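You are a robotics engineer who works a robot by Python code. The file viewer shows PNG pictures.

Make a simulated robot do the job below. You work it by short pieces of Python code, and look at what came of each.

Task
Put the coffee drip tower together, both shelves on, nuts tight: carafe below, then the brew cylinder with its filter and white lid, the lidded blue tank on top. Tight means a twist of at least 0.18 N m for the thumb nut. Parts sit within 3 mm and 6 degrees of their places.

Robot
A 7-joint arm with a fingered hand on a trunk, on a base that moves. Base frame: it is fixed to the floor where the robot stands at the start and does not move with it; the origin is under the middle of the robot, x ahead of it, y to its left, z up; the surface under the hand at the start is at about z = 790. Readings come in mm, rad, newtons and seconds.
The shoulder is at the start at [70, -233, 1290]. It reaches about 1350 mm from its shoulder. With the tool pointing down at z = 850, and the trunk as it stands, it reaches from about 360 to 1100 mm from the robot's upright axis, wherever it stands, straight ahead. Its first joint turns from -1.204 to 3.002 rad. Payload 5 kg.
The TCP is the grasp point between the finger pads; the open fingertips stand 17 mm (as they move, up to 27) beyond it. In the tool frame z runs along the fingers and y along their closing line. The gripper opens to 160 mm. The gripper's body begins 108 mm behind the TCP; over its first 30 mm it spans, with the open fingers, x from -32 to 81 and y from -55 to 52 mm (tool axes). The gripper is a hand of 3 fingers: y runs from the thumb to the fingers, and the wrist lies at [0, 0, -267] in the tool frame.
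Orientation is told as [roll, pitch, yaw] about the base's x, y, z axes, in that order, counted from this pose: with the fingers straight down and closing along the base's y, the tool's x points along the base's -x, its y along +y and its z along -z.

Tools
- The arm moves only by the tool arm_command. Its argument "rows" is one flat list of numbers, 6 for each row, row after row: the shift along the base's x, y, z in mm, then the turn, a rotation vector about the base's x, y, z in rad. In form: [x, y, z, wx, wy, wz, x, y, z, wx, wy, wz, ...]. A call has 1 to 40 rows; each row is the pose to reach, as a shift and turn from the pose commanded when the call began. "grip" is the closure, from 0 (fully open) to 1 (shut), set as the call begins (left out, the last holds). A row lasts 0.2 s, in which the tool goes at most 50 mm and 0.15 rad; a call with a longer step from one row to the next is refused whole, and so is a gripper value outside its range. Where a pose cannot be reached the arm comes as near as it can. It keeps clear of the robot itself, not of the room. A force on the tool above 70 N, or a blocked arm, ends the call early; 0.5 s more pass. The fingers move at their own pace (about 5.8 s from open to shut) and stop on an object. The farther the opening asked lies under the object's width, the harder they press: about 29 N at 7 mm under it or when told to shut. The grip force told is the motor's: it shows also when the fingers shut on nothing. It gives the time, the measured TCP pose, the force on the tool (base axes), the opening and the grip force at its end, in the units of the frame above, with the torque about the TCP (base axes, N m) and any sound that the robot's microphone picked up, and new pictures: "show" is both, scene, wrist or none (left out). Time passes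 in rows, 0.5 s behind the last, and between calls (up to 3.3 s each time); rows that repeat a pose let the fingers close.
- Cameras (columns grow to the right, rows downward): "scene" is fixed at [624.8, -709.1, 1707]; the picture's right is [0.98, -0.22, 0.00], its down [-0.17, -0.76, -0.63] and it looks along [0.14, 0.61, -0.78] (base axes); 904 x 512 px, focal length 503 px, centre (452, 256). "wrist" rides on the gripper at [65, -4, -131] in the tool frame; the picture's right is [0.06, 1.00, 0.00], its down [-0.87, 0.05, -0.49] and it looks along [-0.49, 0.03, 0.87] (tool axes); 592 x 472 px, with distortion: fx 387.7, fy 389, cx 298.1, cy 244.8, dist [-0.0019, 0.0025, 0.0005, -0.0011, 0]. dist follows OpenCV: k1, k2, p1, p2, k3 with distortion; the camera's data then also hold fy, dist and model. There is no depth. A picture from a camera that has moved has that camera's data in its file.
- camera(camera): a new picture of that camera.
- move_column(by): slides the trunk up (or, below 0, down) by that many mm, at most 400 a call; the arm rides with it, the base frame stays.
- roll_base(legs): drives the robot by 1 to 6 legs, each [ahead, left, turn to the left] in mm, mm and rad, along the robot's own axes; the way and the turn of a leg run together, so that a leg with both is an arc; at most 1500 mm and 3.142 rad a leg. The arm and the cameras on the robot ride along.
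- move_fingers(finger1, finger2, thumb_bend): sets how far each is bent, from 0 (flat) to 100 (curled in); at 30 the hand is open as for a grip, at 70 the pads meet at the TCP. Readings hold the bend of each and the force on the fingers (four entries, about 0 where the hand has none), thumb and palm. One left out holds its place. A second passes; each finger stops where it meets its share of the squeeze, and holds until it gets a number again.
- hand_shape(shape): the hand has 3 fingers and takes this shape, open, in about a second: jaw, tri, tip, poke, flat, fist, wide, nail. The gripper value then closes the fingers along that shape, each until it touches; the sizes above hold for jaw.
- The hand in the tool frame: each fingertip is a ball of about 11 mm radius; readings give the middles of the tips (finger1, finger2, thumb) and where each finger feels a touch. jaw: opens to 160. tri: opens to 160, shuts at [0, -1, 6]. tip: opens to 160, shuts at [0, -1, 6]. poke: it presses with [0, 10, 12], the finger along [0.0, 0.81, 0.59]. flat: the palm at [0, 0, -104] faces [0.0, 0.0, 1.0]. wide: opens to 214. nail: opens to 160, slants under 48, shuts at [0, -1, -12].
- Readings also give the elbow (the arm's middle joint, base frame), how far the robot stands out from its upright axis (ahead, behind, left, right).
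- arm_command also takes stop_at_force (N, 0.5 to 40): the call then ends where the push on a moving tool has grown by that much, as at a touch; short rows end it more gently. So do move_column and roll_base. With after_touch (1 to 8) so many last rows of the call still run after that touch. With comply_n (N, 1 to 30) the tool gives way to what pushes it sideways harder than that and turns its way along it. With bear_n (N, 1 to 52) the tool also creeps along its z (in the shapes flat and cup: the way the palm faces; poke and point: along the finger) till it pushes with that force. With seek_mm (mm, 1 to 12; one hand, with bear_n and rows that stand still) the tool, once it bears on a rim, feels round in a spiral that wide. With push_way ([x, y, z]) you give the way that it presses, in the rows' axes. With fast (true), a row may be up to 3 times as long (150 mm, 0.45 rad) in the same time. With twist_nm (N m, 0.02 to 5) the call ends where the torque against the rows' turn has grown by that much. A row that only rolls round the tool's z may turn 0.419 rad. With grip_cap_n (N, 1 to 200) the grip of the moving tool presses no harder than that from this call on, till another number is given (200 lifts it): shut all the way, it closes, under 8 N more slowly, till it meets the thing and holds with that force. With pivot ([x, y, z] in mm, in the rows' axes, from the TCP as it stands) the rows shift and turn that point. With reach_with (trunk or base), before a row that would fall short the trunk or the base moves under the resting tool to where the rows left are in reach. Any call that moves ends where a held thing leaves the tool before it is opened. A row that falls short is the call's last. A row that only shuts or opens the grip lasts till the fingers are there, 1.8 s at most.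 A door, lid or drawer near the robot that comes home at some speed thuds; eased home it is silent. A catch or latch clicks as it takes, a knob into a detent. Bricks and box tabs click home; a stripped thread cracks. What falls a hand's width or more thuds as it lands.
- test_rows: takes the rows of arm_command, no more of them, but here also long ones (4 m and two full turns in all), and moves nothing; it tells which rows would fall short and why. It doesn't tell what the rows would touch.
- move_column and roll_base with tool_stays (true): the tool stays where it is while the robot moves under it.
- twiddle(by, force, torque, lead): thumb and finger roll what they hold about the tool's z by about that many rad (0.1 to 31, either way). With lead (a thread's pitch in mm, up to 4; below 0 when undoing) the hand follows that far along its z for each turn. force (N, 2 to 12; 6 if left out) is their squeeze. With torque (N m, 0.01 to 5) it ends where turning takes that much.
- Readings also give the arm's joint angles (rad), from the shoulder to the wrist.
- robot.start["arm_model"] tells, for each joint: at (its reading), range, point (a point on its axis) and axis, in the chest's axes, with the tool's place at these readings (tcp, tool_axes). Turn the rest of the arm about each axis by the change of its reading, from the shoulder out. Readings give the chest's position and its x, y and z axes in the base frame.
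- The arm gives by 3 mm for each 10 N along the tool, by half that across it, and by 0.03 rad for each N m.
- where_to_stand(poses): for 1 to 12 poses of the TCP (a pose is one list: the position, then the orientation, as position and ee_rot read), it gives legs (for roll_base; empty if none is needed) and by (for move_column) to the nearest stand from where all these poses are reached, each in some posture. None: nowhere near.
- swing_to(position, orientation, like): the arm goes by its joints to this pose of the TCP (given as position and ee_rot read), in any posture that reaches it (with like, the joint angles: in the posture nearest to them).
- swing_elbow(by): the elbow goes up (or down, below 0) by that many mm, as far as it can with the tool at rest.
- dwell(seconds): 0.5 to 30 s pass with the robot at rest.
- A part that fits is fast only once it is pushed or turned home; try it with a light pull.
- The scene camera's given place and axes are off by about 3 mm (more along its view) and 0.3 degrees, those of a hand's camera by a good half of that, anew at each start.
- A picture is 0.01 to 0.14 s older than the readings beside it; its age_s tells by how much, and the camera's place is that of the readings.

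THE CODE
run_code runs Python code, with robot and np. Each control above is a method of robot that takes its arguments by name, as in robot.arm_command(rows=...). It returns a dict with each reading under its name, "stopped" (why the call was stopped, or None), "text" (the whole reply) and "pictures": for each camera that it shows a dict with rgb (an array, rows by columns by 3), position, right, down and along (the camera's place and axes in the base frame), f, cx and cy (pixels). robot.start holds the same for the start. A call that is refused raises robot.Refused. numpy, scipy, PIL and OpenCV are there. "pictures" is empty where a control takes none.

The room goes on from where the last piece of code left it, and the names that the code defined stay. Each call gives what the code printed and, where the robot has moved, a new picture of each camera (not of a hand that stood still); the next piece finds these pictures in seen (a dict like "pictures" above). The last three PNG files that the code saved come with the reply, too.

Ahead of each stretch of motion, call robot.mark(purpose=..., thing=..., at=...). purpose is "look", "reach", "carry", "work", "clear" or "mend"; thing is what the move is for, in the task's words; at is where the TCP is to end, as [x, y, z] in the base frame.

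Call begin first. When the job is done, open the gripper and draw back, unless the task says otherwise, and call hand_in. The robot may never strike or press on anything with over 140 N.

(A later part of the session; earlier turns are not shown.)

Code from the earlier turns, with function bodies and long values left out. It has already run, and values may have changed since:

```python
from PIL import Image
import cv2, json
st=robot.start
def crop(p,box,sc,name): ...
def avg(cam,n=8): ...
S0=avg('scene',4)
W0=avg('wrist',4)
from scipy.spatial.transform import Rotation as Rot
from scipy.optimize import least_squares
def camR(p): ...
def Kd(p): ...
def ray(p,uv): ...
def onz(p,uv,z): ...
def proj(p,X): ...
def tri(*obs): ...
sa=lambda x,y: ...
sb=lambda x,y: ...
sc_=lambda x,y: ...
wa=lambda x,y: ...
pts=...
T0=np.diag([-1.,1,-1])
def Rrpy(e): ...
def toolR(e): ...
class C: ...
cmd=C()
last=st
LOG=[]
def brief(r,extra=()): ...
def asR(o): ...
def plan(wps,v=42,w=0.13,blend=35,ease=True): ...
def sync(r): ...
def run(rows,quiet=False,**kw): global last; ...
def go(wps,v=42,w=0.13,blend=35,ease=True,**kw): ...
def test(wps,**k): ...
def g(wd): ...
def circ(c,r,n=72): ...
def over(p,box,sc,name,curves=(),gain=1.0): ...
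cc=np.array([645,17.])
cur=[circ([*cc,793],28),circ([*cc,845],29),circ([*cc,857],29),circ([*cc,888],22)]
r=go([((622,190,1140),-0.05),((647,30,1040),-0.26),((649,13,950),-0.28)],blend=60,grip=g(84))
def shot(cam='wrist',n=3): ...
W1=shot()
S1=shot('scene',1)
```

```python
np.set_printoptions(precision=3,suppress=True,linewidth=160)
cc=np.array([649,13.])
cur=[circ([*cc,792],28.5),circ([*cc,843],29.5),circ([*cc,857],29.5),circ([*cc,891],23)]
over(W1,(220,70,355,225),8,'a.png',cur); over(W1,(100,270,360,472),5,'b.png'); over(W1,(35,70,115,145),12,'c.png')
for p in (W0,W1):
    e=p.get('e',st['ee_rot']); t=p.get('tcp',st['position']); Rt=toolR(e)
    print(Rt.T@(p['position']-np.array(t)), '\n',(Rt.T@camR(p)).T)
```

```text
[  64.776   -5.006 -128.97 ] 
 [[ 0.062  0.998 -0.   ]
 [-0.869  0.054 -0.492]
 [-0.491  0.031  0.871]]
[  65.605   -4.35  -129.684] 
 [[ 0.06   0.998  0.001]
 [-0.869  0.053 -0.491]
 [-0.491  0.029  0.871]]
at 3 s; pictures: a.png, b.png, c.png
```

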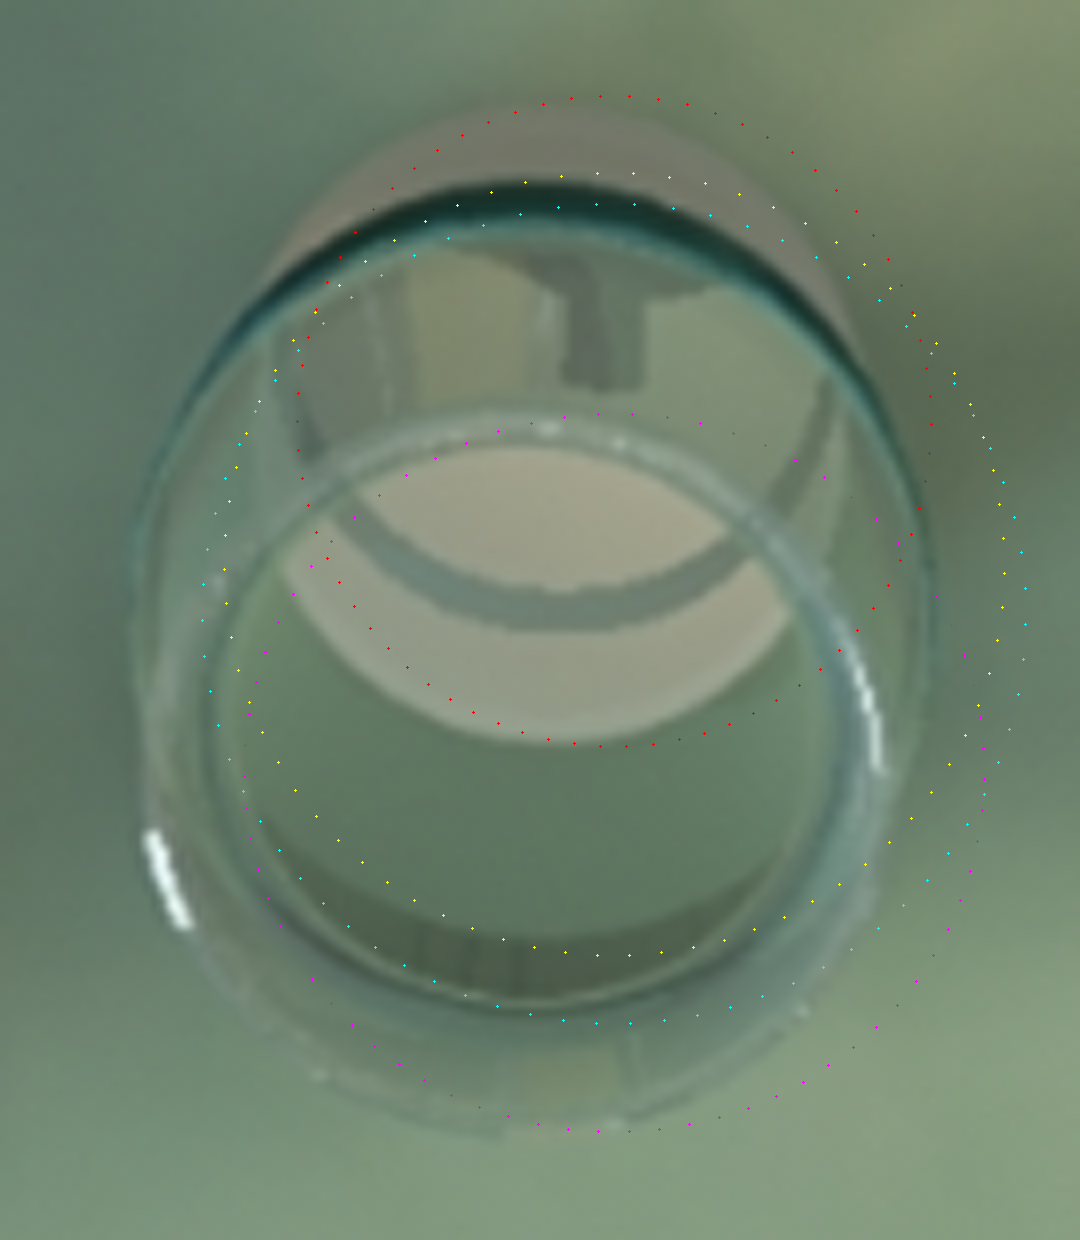

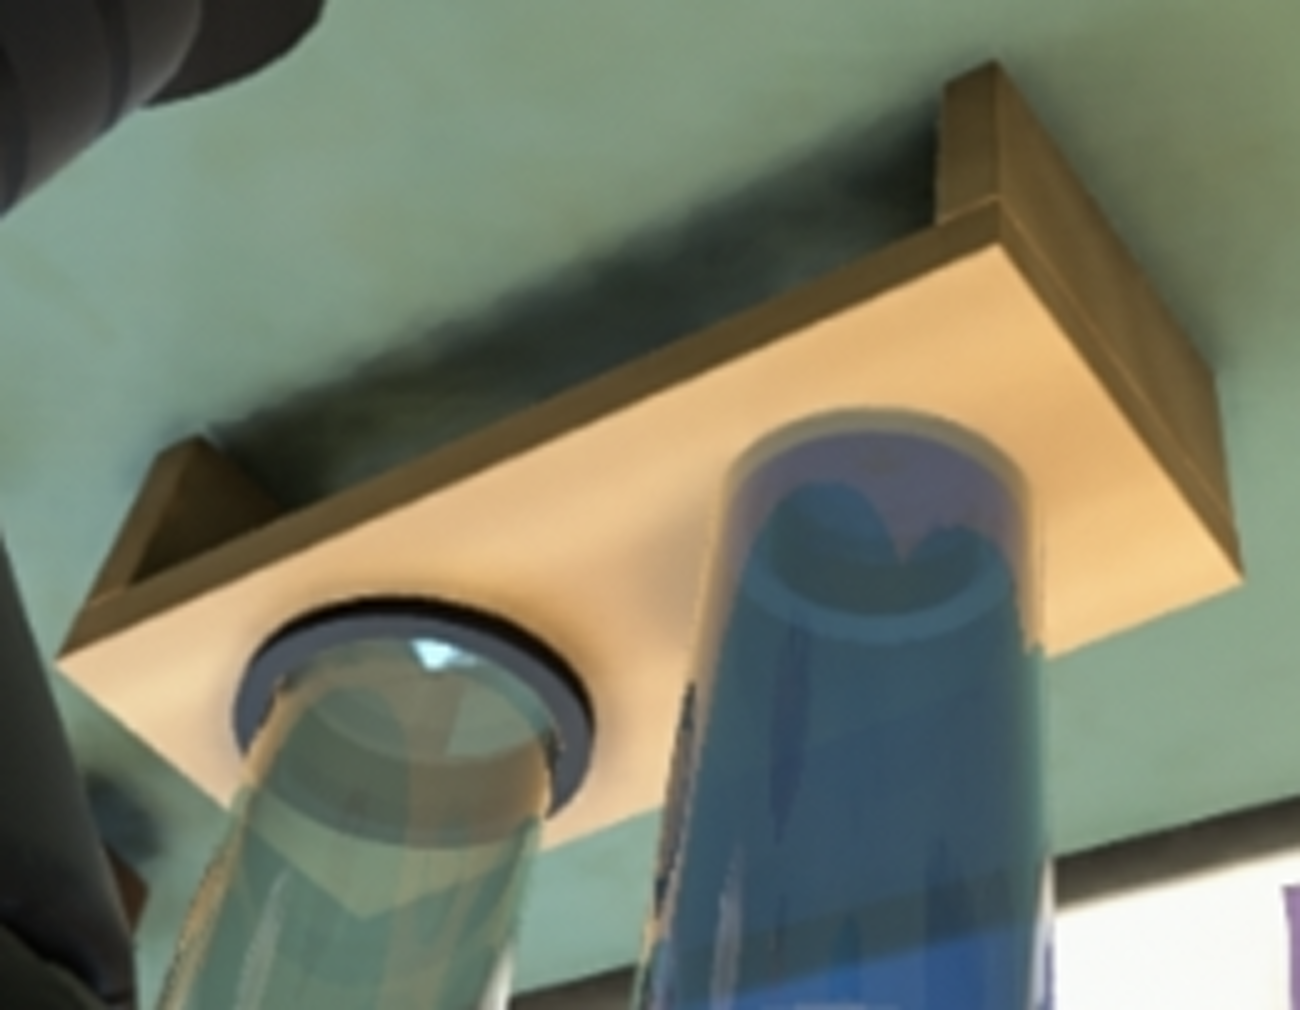

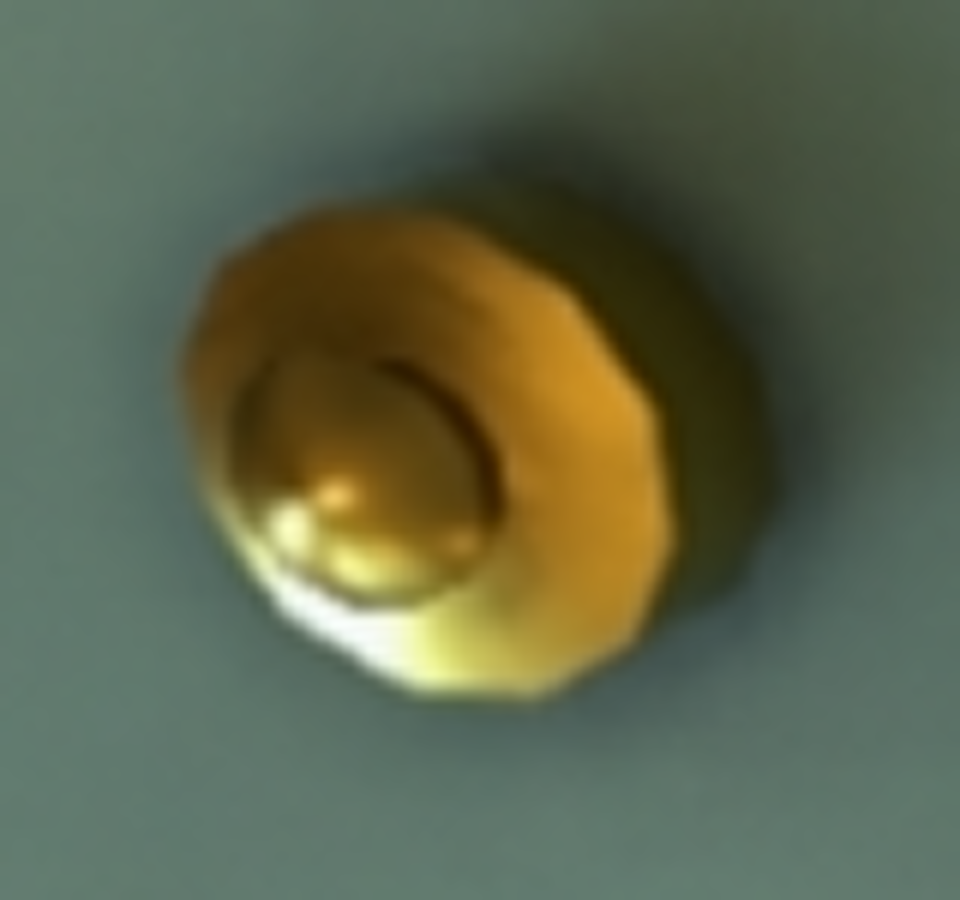

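```python
def cp(box,sc,pts): return np.array(pts,float)/sc+np.array(box[:2])
def cres(p,uvs,c,r):
    out=[]
    for uv in uvs:
        X=onz(p,uv,c[2]); d=X[:2]-c[:2]; n=np.linalg.norm(d); out.append(n-r)
    return np.array(out)
b1=(220,70);b0=(0,50)
band1=cp(b1,8,[(540,180),(400,208),(700,212),(300,270),(800,290),(128,560),(935,600)])
band0=cp(b0,8,[(160,165),(300,210),(400,310),(465,440),(460,550),(400,615)])
bot1=cp(b1,8,[(560,103),(400,143),(720,150),(300,230),(810,240)])
bot0=cp(b0,8,[(400,130),(520,185),(600,280),(645,400),(620,500)])
rim1=cp(b1,8,[(510,405),(145,780),(885,770),(510,1135),(260,1025),(800,1015),(760,510),(280,490)])
rim0=cp(b0,8,[(50,310),(140,410),(190,550),(160,640),(60,697)])
def f(x):
    c=x[:2]
    return np.r_[cres(W1,band1,np.r_[c,x[2]],x[3]),cres(W0,band0,np.r_[c,x[2]],x[3])*.5,cres(W1,bot1,np.r_[c,x[4]],x[5]),cres(W0,bot0,np.r_[c,x[4]],x[5])*.5,cres(W1,rim1,np.r_[c,x[6]],x[7]),cres(W0,rim0,np.r_[c,x[6]],x[7])*.5]
s=least_squares(f,[648,8,843,29,792,28,890,23]);print(s.x,np.abs(s.fun).max())
w1b=lambda x,y:(100+x/5,270+y/5)
for k,(a,b) in {'rackNL':(sb(619,290),w1b(1000,243)),'rackNR':(sb(912,685),w1b(55,660)),'footNR':(sb(903,763),w1b(160,455))}.items(): print(k,*tri((S0,a),(W1,b)))
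print('nut',tri((S0,sb(180,706)),(W1,(35+428/12,70+450/12))))
```

```text
[651.031   6.271 835.43   31.221 784.653  30.261 881.337  24.3  ] 0.8098564696299668
rackNL [781.624 -12.862 845.362] [1.01, 1.01]
rackNR [ 840.971 -199.783  842.551] [0.51, 0.51]
footNR [ 841.892 -200.067  792.399] [0.18, 0.18]
nut (array([ 600.993, -131.265,  806.987]), [1.89, 1.89])
at 3 s; pictures: none, as the robot has not moved
```

```python
def syncall():
    cmd.p=np.array(last['position'],float); cmd.R=Rrpy(last['ee_rot'])
def hold(n,**kw): return run(np.zeros((n,6)),**kw)
syncall()
r=go([((650,6.5,905),-0.28),((650,6.5,840),-0.28)],v=30)
W2=shot()
r=hold(1,grip=g(45),grip_cap_n=14)
print(r['text'])
W3=shot()
cc=np.array([650,6.5])
cur=[circ([*cc,790],29.7),circ([*cc,840],30.6),circ([*cc,885],23.8)]
over(W2,(120,100,500,472),3,'a.png',cur);over(W3,(120,100,500,472),3,'b.png',cur)
```

```text
{'time': 4.9, 'position': [649.6, 4.7, 841.2], 'ee_rot': [-0.003, -0.002, -0.281], 'ft_force': [-0.3, 0.1, -0.6], 'wrist_torque': [0.02, 0.0, 0.04], 'grip_width': 83.8, 'finger_force': 0.1, 'stopped': None}
   cmd [650.    6.5 840. ] [0.0, 0.0, -0.28]
{'time': 6.4, 'position': [649.8, 4.6, 841.0], 'ee_rot': [-0.003, -0.002, -0.281], 'ft_force': [0.0, -0.3, 0.6], 'wrist_torque': [-0.03, -0.01, 0.0], 'grip_width': 43.8, 'finger_force': 0.1, 'stopped': None}
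   cmd [650.    6.5 840. ] [0.0, 0.0, -0.28]
time: 6.4
position: [649.8, 4.6, 841.0]
ee_rot: [-0.003, -0.002, -0.281]
ft_force: [0.0, -0.3, 0.6]
mean force: [0.06, -0.07, 0.0]
wrist_torque: [-0.03, -0.01, 0.0]
grip_width: 43.8
finger_force: 0.1
shape: jaw
bend: [59.0, 59.0, 60.0]
finger forces: [0.1, 0.2, 0.0, 0.1, 0.0, 0.0]
fingertips: [[14.4, 31.9, 5.7], [-15.2, 32.9, 5.1], [-0.9, -29.6, 3.8]]
joint angles: [1.808, 0.286, -2.107, 1.918, -1.063, 0.07, 1.868]
elbow: [605.9, -362.5, 1398.4]
joints allow a turn about the tool's z of: [1.222, -5.061]
trunk travel left (down, up): [-680.0, 260.0]
robot x, y, heading: [0.9, 2.3, -0.001]
stands out: [698.0, 282.0, 280.0, 451.0]
chest position: [-9.6, -3.7, 1291.5]
chest axes: [[1.0, 0.0, 0.0083], [0.0, 1.0, 0.0024], [-0.0083, -0.0024, 1.0]]
at 6 s; pictures: scene, wrist, a.png, b.png
```

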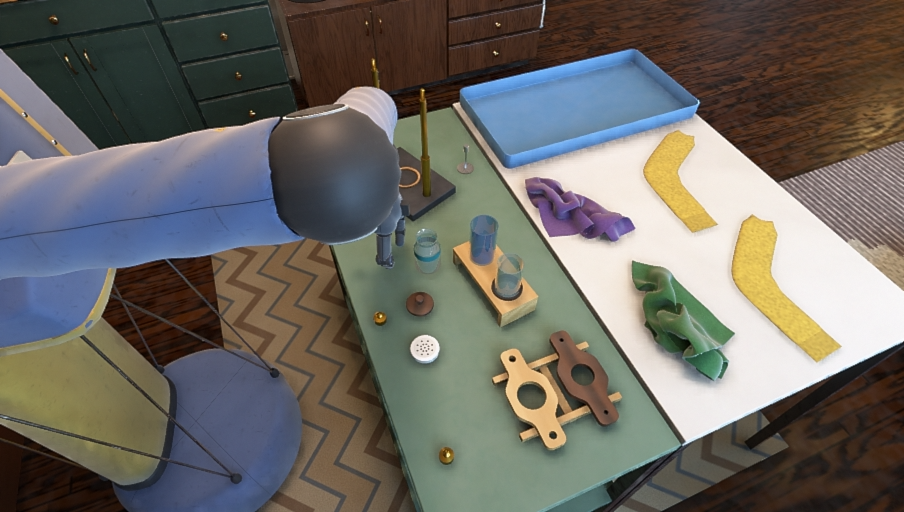

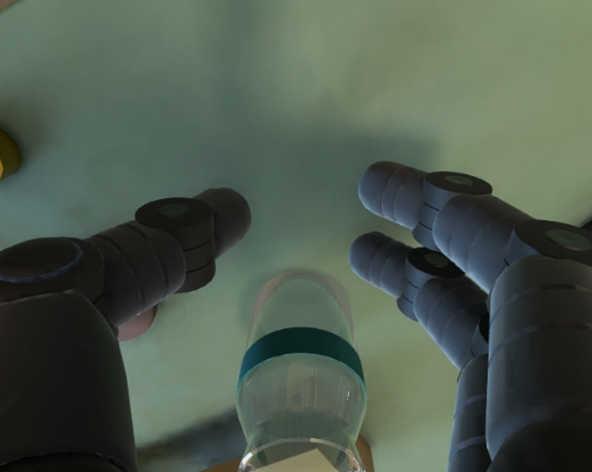

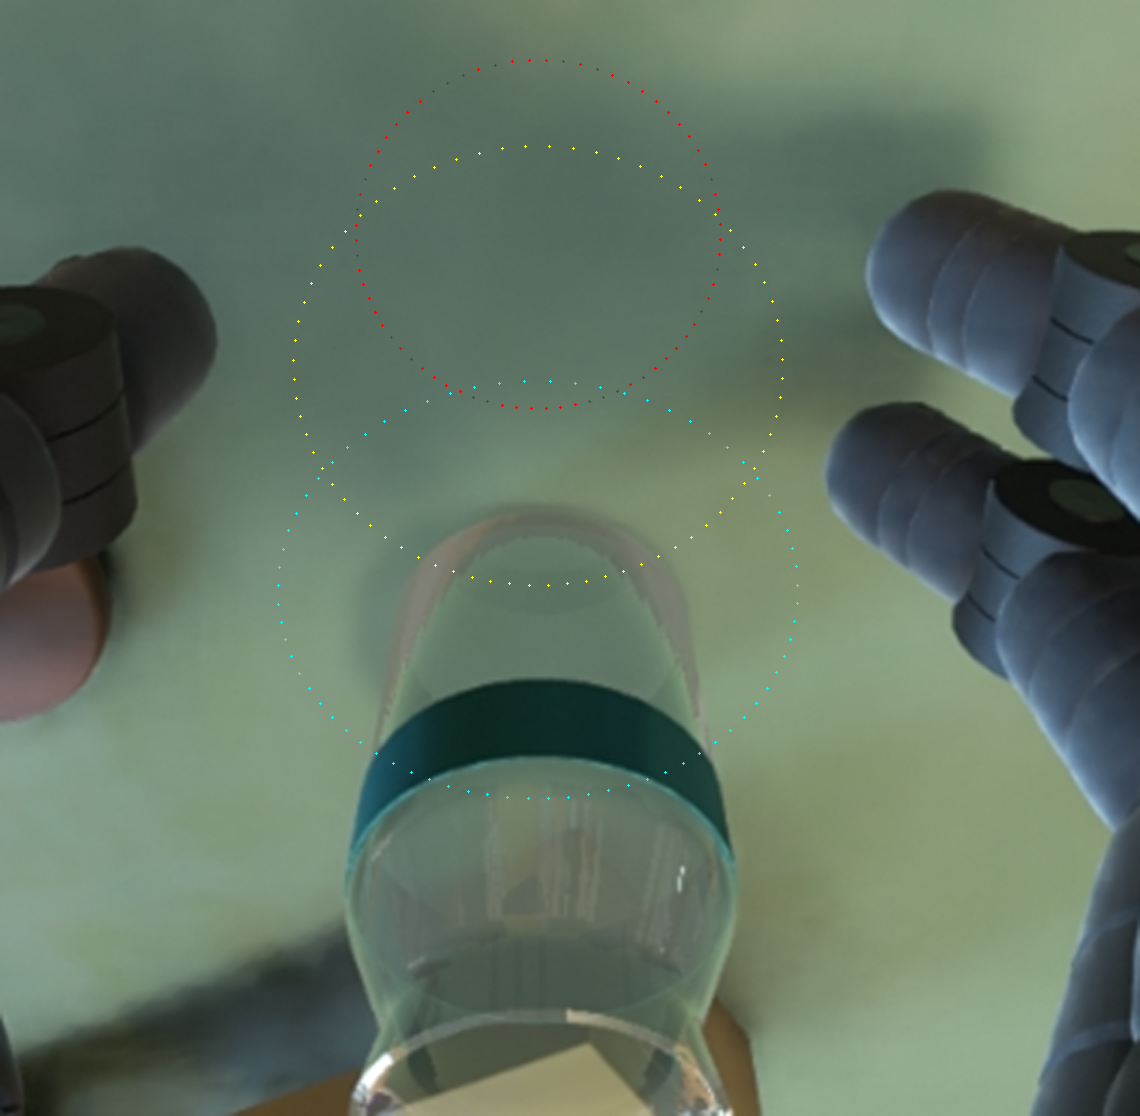

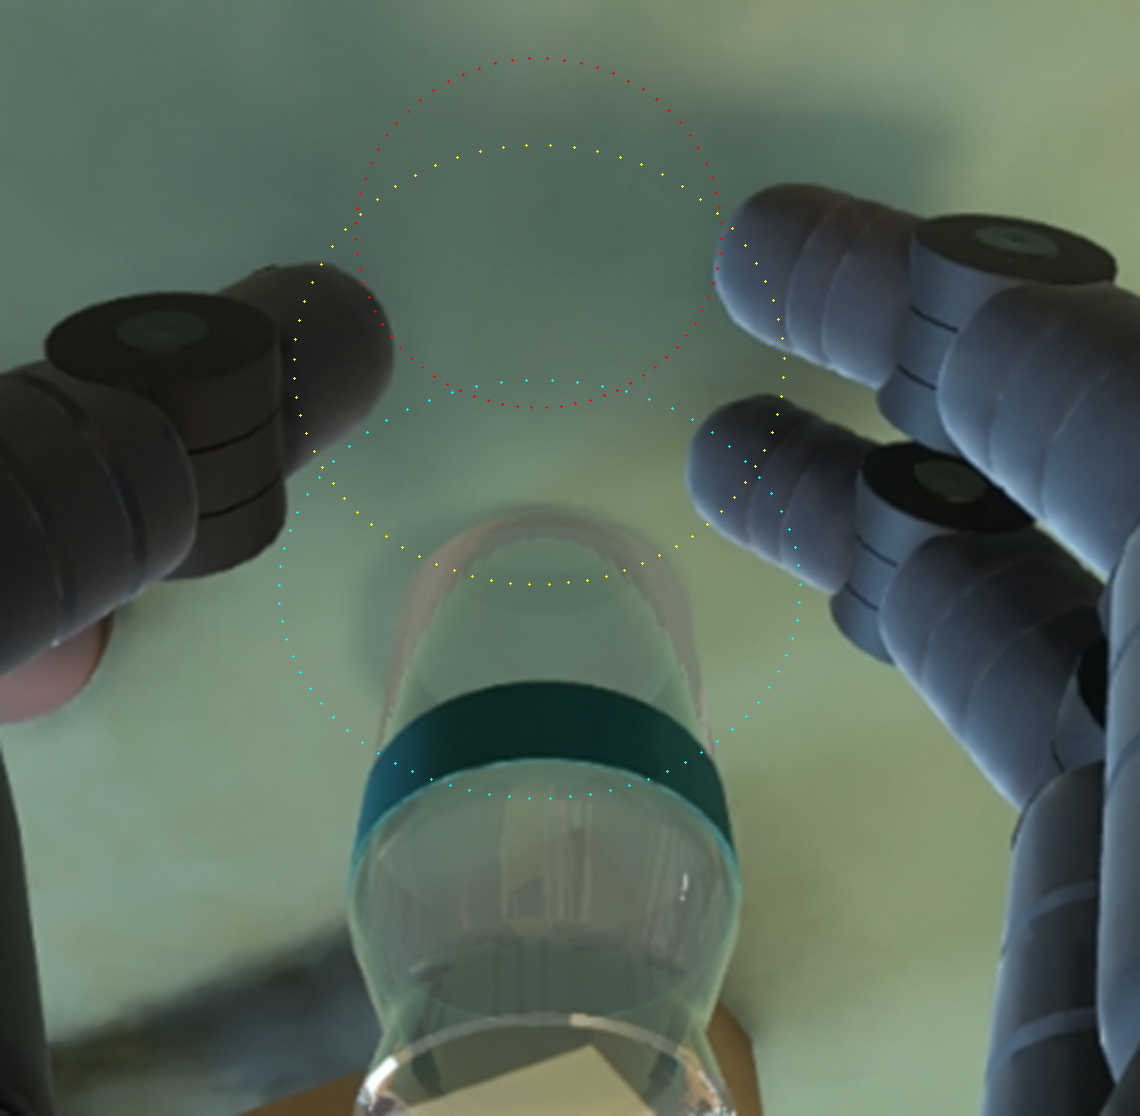

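```python
print(LOG[-2]['text'])
S3=shot('scene',1)
b=(120,100)
band=cp(b,3,[(545,681),(450,698),(640,698),(390,738),(700,742)])
bandt=cp(b,3,[(545,759),(450,776),(640,776),(385,818),(705,818)])
bot=cp(b,3,[(540,515),(460,535),(630,533),(410,590),(682,590)])
rim=cp(b,3,[(545,1013),(440,1030),(650,1030),(375,1070),(712,1070)])
def f(x):
    c=x[:2]
    return np.r_[cres(W3,band,np.r_[c,x[2]],30.6),cres(W3,bandt,np.r_[c,x[3]],30.6),cres(W3,bot,np.r_[c,790],29.7),cres(W3,rim,np.r_[c,x[4]],23.8)]
s=least_squares(f,[735,-15,840,855,885]);print(s.x,np.abs(s.fun).max())
cc=s.x[:2]
cur=[circ([*cc,790],29.7),circ([*cc,s.x[2]],30.6),circ([*cc,s.x[3]],30.6),circ([*cc,s.x[4]],23.8)]
over(W3,(200,250,400,472),5,'a.png',cur);over(S3,(380,200,500,320),9,'b.png',cur)
d=np.abs(S3['rgb'].astype(int)-S0['rgb']).max(2); Image.fromarray(np.clip(d*3,0,255).astype(np.uint8)).save('c.png')
```

```text
time: 4.9
position: [649.6, 4.7, 841.2]
ee_rot: [-0.003, -0.002, -0.281]
ft_force: [-0.3, 0.1, -0.6]
wrist_torque: [0.02, 0.0, 0.04]
grip_width: 83.8
finger_force: 0.1
shape: jaw
bend: [49.0, 49.0, 49.0]
finger forces: [0.1, 0.1, 0.1, 0.0, 0.0, 0.1]
fingertips: [[15.1, 52.4, 5.9], [-14.9, 51.9, 6.2], [0.1, -55.1, 5.8]]
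joint angles: [1.808, 0.286, -2.107, 1.916, -1.065, 0.072, 1.868]
elbow: [605.9, -362.5, 1398.4]
joints allow a turn about the tool's z of: [1.222, -5.061]
trunk travel left (down, up): [-680.0, 260.0]
robot x, y, heading: [0.9, 2.3, -0.001]
stands out: [701.0, 282.0, 280.0, 451.0]
chest position: [-9.6, -3.5, 1291.5]
chest axes: [[1.0, -0.0001, 0.0083], [0.0001, 1.0, 0.0022], [-0.0083, -0.0022, 1.0]]
[730.172 -10.494 836.105 852.451 885.186] 1.1135386479795137
at 6 s; pictures: a.png, b.png, c.png
```

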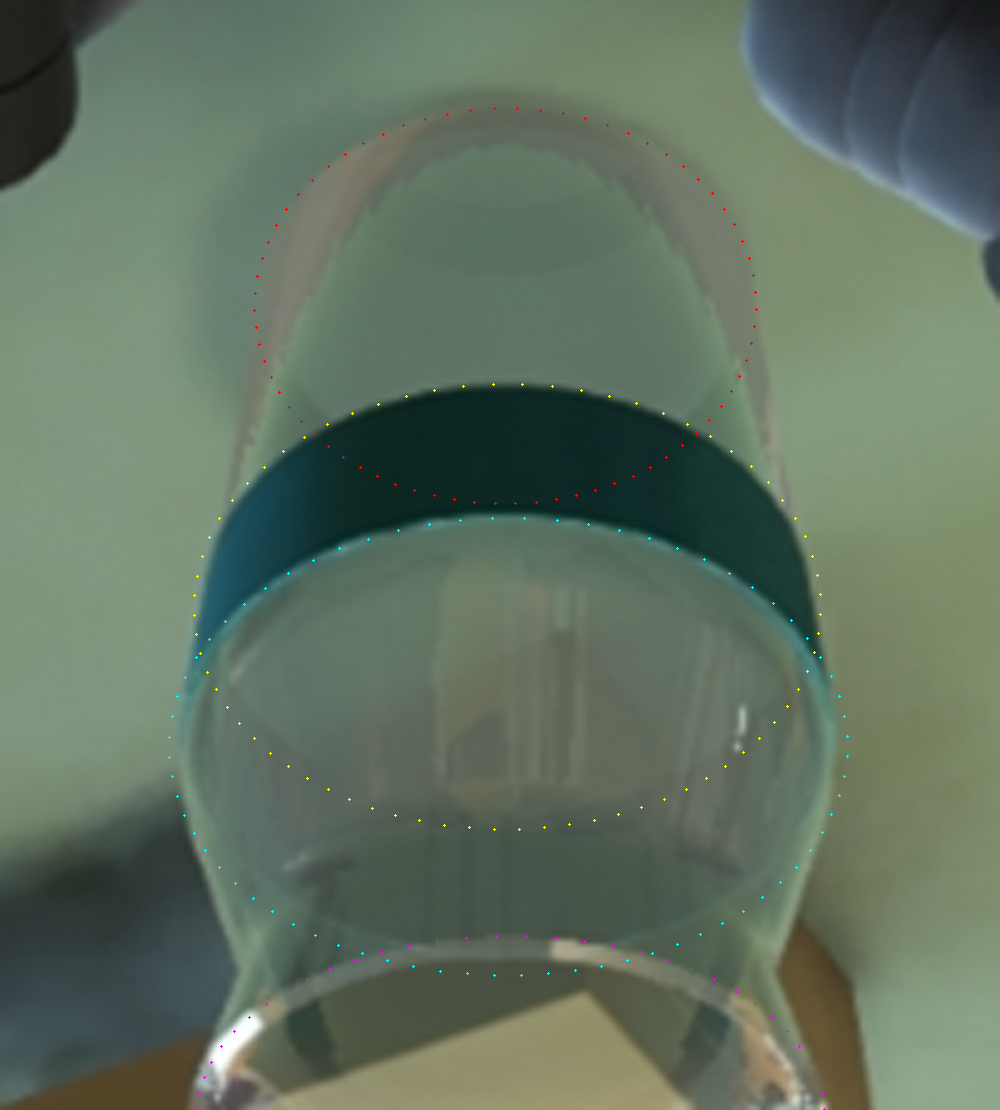

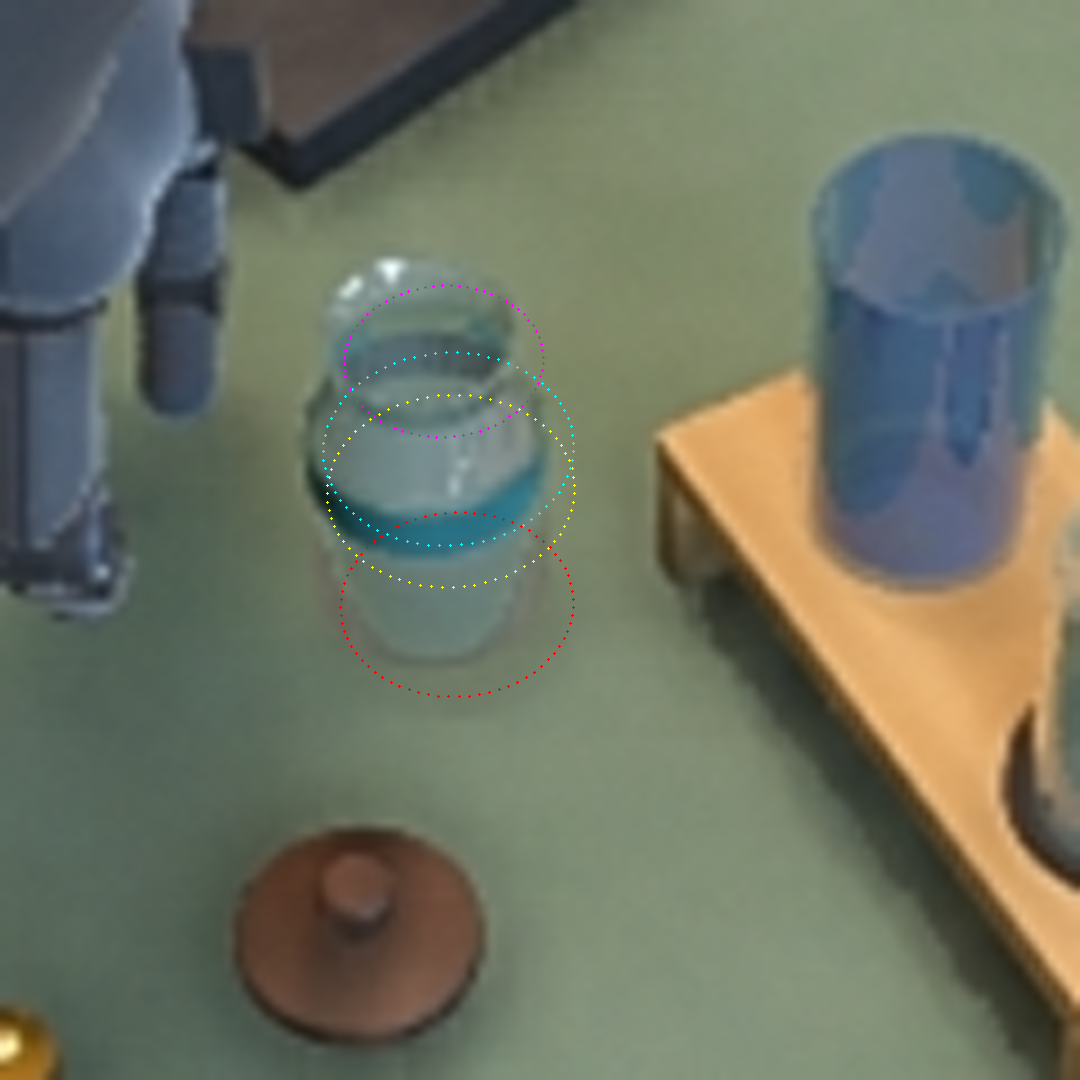

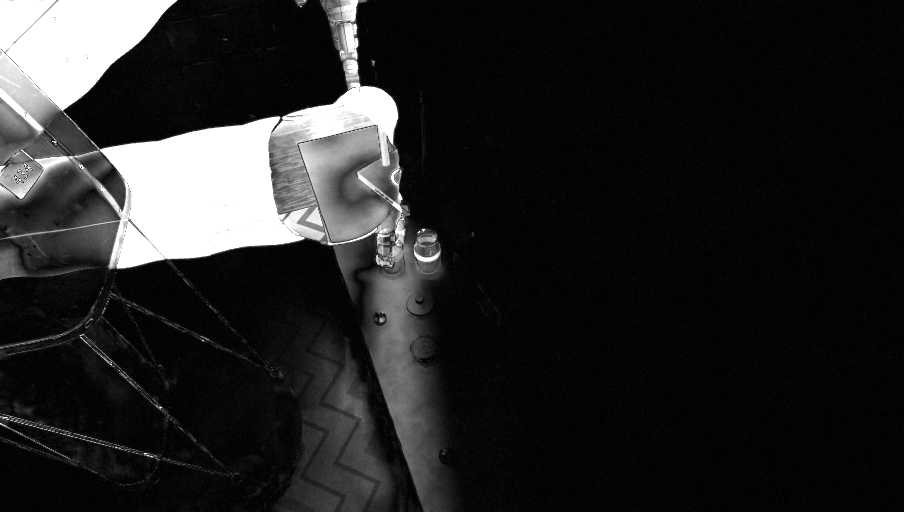

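```python
robot.mark(purpose='mend',thing='carafe',at=[729,-10,840])
syncall()
d=np.array([729.3,-10.3,840])-cmd.p
rows=[np.r_[d*t,0,0,0] for t in (.02,.06,.12,.19,.27,.38,.52,.68,.84,.95,1)]
r=run(rows,grip=g(82))
W4=shot()
cc=np.array([729.3,-10.3])
cur=[circ([*cc,790],29),circ([*cc,838],29.8),circ([*cc,885],23.3)]
over(W4,(120,100,500,472),3,'a.png',cur)
```

```text
{'time': 8.9, 'position': [729.4, -9.7, 839.6], 'ee_rot': [-0.003, 0.0, -0.281], 'ft_force': [-0.5, -0.2, 0.0], 'wrist_torque': [0.0, -0.02, 0.02], 'grip_width': 80.9, 'finger_force': 0.0, 'stopped': None}
   cmd [729.3 -10.3 840. ] [-0.003, -0.002, -0.281]
at 9 s; pictures: scene, wrist, a.png
```

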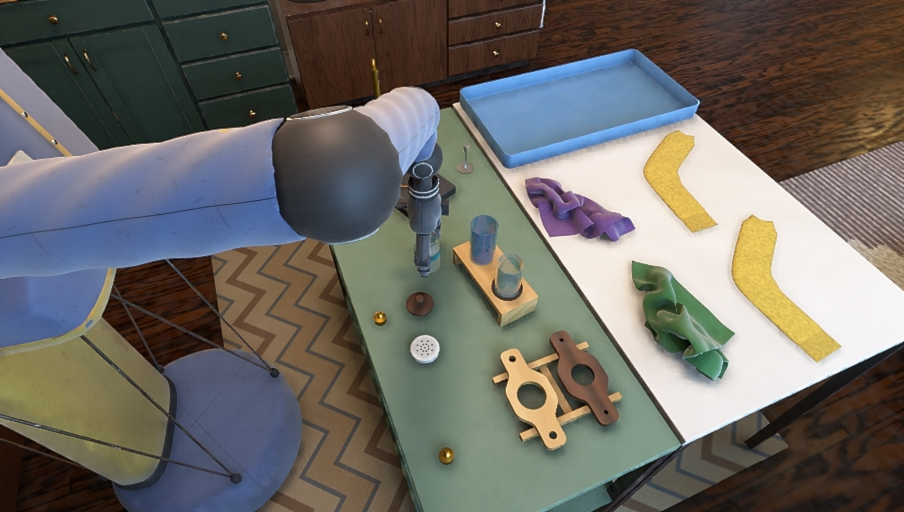

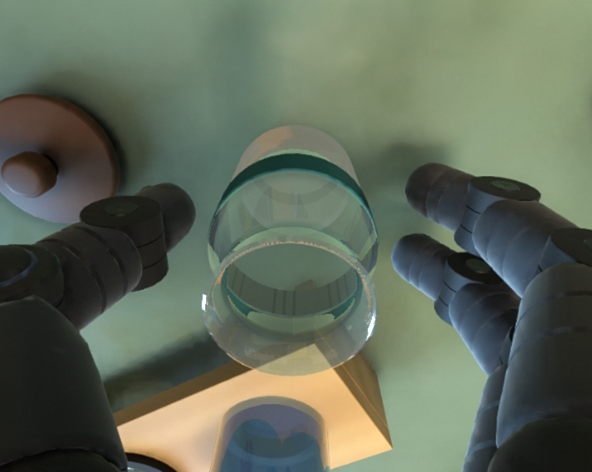

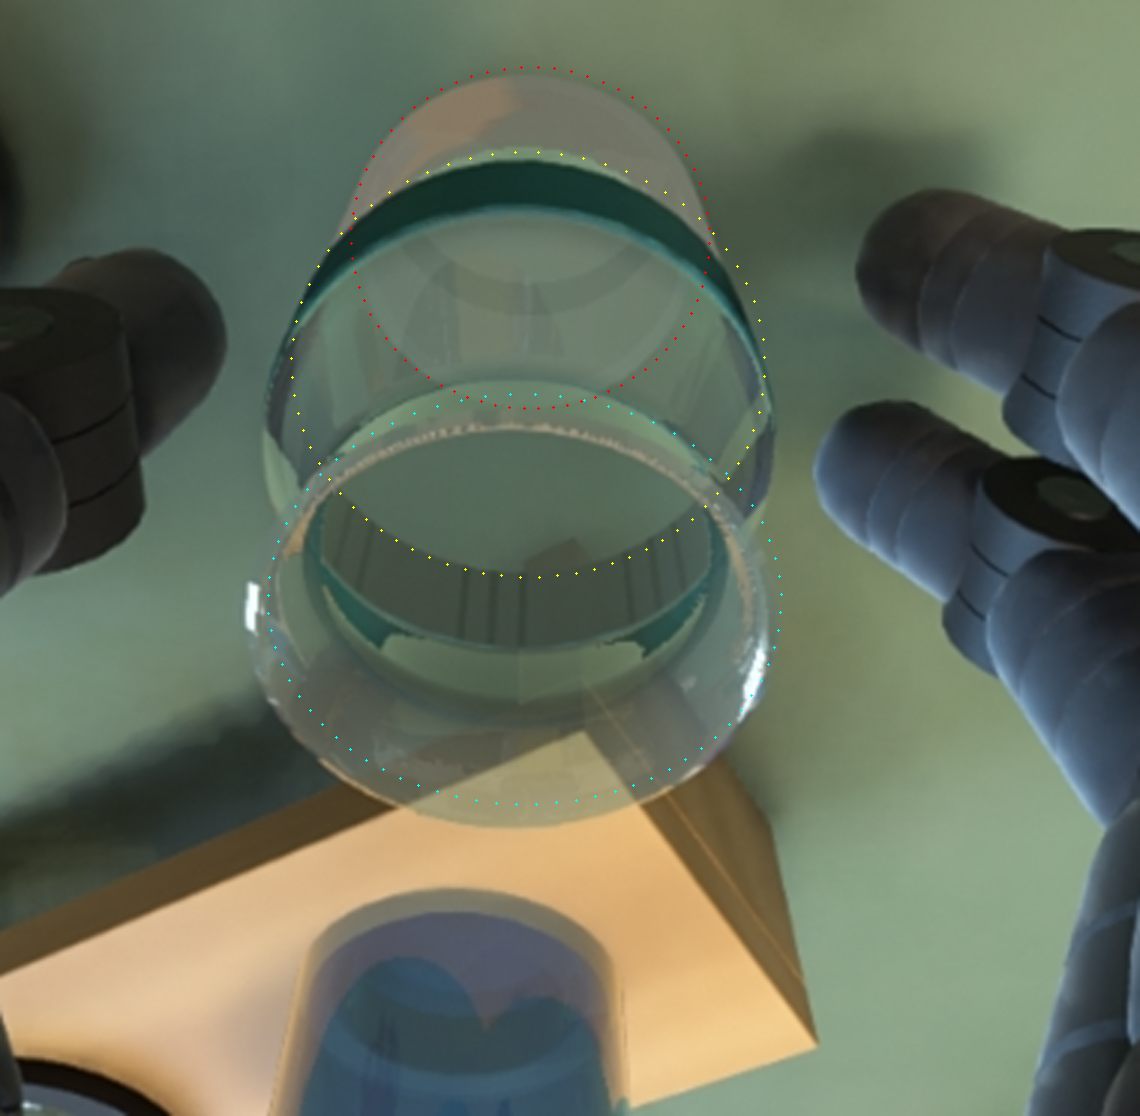

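```python
robot.mark(purpose='reach',thing='carafe',at=[729,-10,840])
r=hold(1,grip=g(42),grip_cap_n=14)
print(r['text'])
W5=shot()
def toolcam(p):
    Rt=toolR(p['e']); q=dict(p); q['position']=Rt.T@(p['position']-p['tcp'])
    for k in('right','down','along'): q[k]=Rt.T@p[k]
    return q
def onx(q,uv,x):
    o,v=ray(q,uv); return o+v*(x-o[0])/v[0]
for p in (W1,W2,W3,W4,W5): print(toolcam(p)['position'],toolcam(p)['along'])
q=toolcam(W3)
for uv,x in (((174,210),13),((37,260),15),((458,180),28),((570,237),30)): print(onx(q,uv,x))
q=toolcam(W5)
def ball(c,r,q):
    c=np.array(c,float); v=c-q['position']; D=np.linalg.norm(v); v/=D; a=np.cross(v,[1,0,0.]);a/=np.linalg.norm(a);b=np.cross(v,a)
    t=np.linspace(0,2*np.pi,50)[:,None]; rr=r/np.sqrt(1-(r/D)**2); return c+rr*(a*np.cos(t)+b*np.sin(t))
over(q,(120,100,500,472),3,'a.png',[ball(c,11,q) for c in r['fingertips']])
S5=shot('scene',1); crop(S5,(380,130,480,300),6,'b.png')
```

```text
{'time': 10.2, 'position': [729.1, -9.7, 839.3], 'ee_rot': [-0.003, -0.002, -0.281], 'ft_force': [0.2, -0.1, -0.5], 'wrist_torque': [0.01, 0.01, -0.01], 'grip_width': 49.0, 'finger_force': 13.9, 'stopped': None}
   cmd [729.3 -10.3 840. ] [-0.003, -0.002, -0.281]
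time: 10.2
position: [729.1, -9.7, 839.3]
ee_rot: [-0.003, -0.002, -0.281]
ft_force: [0.2, -0.1, -0.5]
mean force: [-0.09, -0.22, -0.08]
wrist_torque: [0.01, 0.01, -0.01]
grip_width: 49.0
finger_force: 13.9
shape: jaw
bend: [58.0, 57.0, 58.0]
finger forces: [5.7, 6.2, 0.0, 0.0, 12.4, 0.1]
fingertips: [[14.9, 34.0, 5.6], [-15.0, 36.3, 7.0], [0.8, -34.8, 4.0]]
touch: [[12.0, 26.7, 5.6], [-10.6, 28.2, 5.1], [0.1, -26.1, 3.7]]
joint angles: [1.801, 0.281, -2.131, 1.744, -1.056, 0.143, 1.717]
elbow: [609.1, -357.7, 1396.2]
joints allow a turn about the tool's z of: [1.396, -4.887]
trunk travel left (down, up): [-680.0, 260.0]
robot x, y, heading: [0.9, 2.3, -0.001]
stands out: [777.0, 282.0, 280.0, 450.0]
chest position: [-9.2, -3.8, 1291.6]
chest axes: [[1.0, 0.0, 0.008], [0.0, 1.0, 0.0024], [-0.008, -0.0024, 1.0]]
[  65.605   -4.35  -129.684] [-0.491  0.029  0.871]
[  66.768   -2.56  -129.127] [-0.49   0.029  0.871]
[  66.809   -2.78  -129.126] [-0.49   0.03   0.871]
[  67.05    -3.921 -129.489] [-0.492  0.03   0.87 ]
[  66.915   -3.853 -129.523] [-0.491  0.03   0.871]
[ 13.    -39.447 -15.031]
[ 15.    -61.499 -50.83 ]
[ 28.     49.681 -13.881]
[ 30.     59.613 -53.942]
at 10 s; pictures: scene, wrist, a.png, b.png
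```

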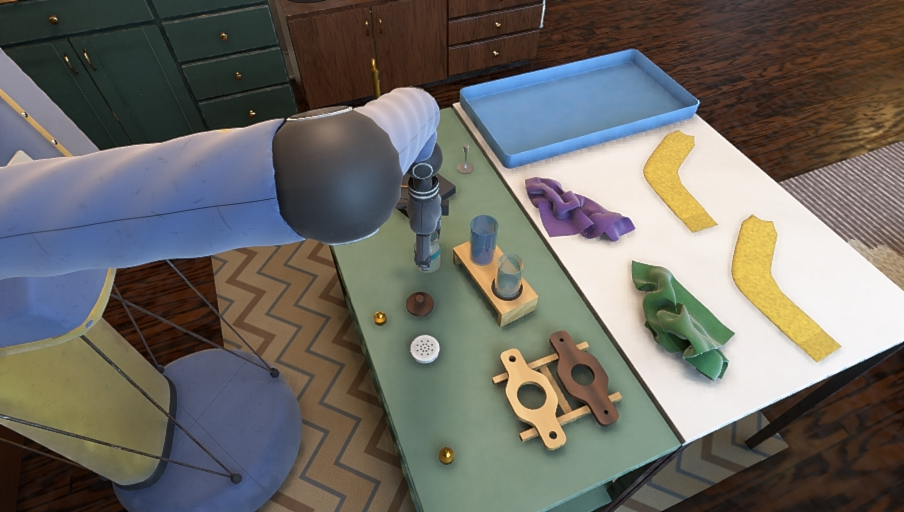

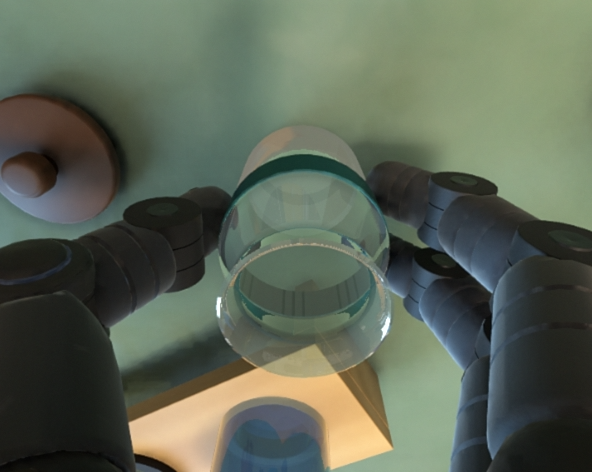

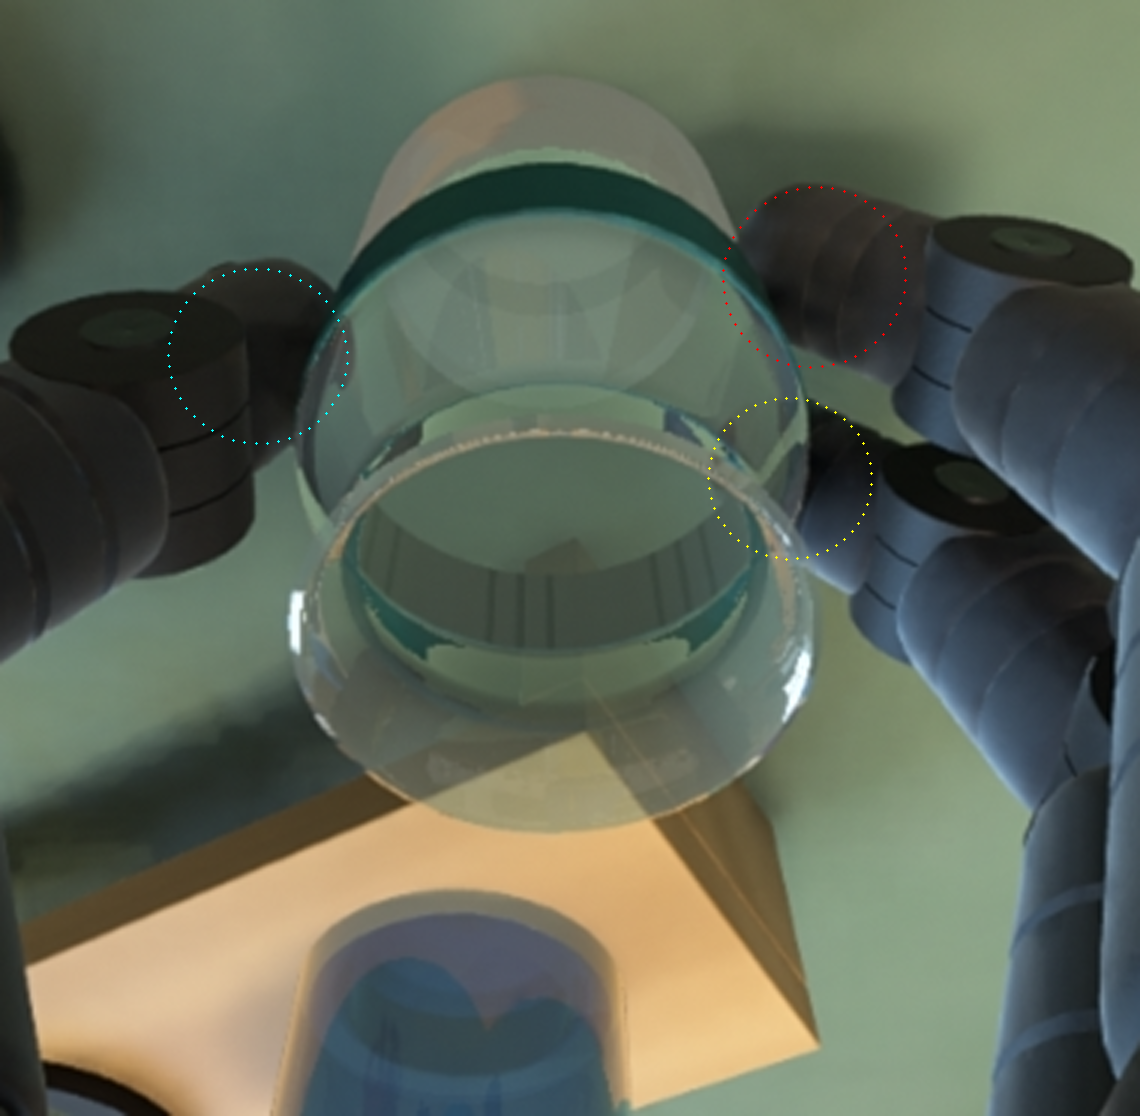

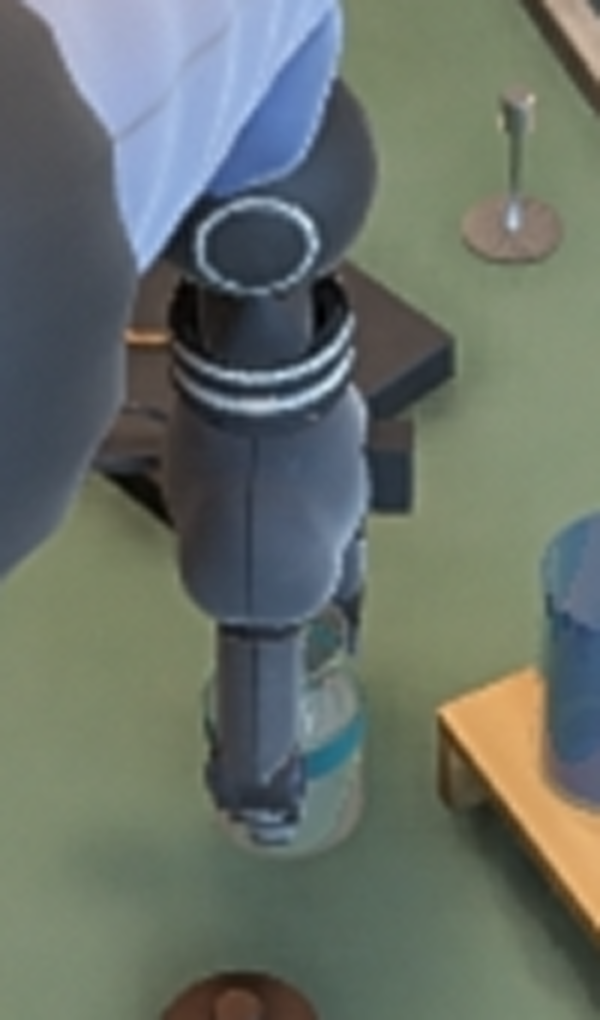

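```python
def t2b(p,X): return p['tcp']+np.atleast_2d(X)@toolR(p['e']).T
def boxpts(lo,hi,n=14):
    out=[]
    for ax in range(3):
        o=[a for a in range(3) if a!=ax]
        for u in (lo[o[0]],hi[o[0]]):
            for v in (lo[o[1]],hi[o[1]]):
                for t in np.linspace(lo[ax],hi[ax],n):
                    X=np.zeros(3);X[ax]=t;X[o[0]]=u;X[o[1]]=v;out.append(X)
    return np.array(out)
over(S5,(370,140,470,270),9,'a.png',[t2b(S5,boxpts([-35,-57,-167],[35,57,-104])),t2b(S5,boxpts([63,-6,-133],[67,-2,-129],4))],gain=1.8)
over(S5,(370,140,470,270),9,'b.png',gain=1.8)
over(S0,(370,140,470,270),9,'c.png',gain=1.8)
```

```text
at 10 s; pictures: a.png, b.png, c.png
```

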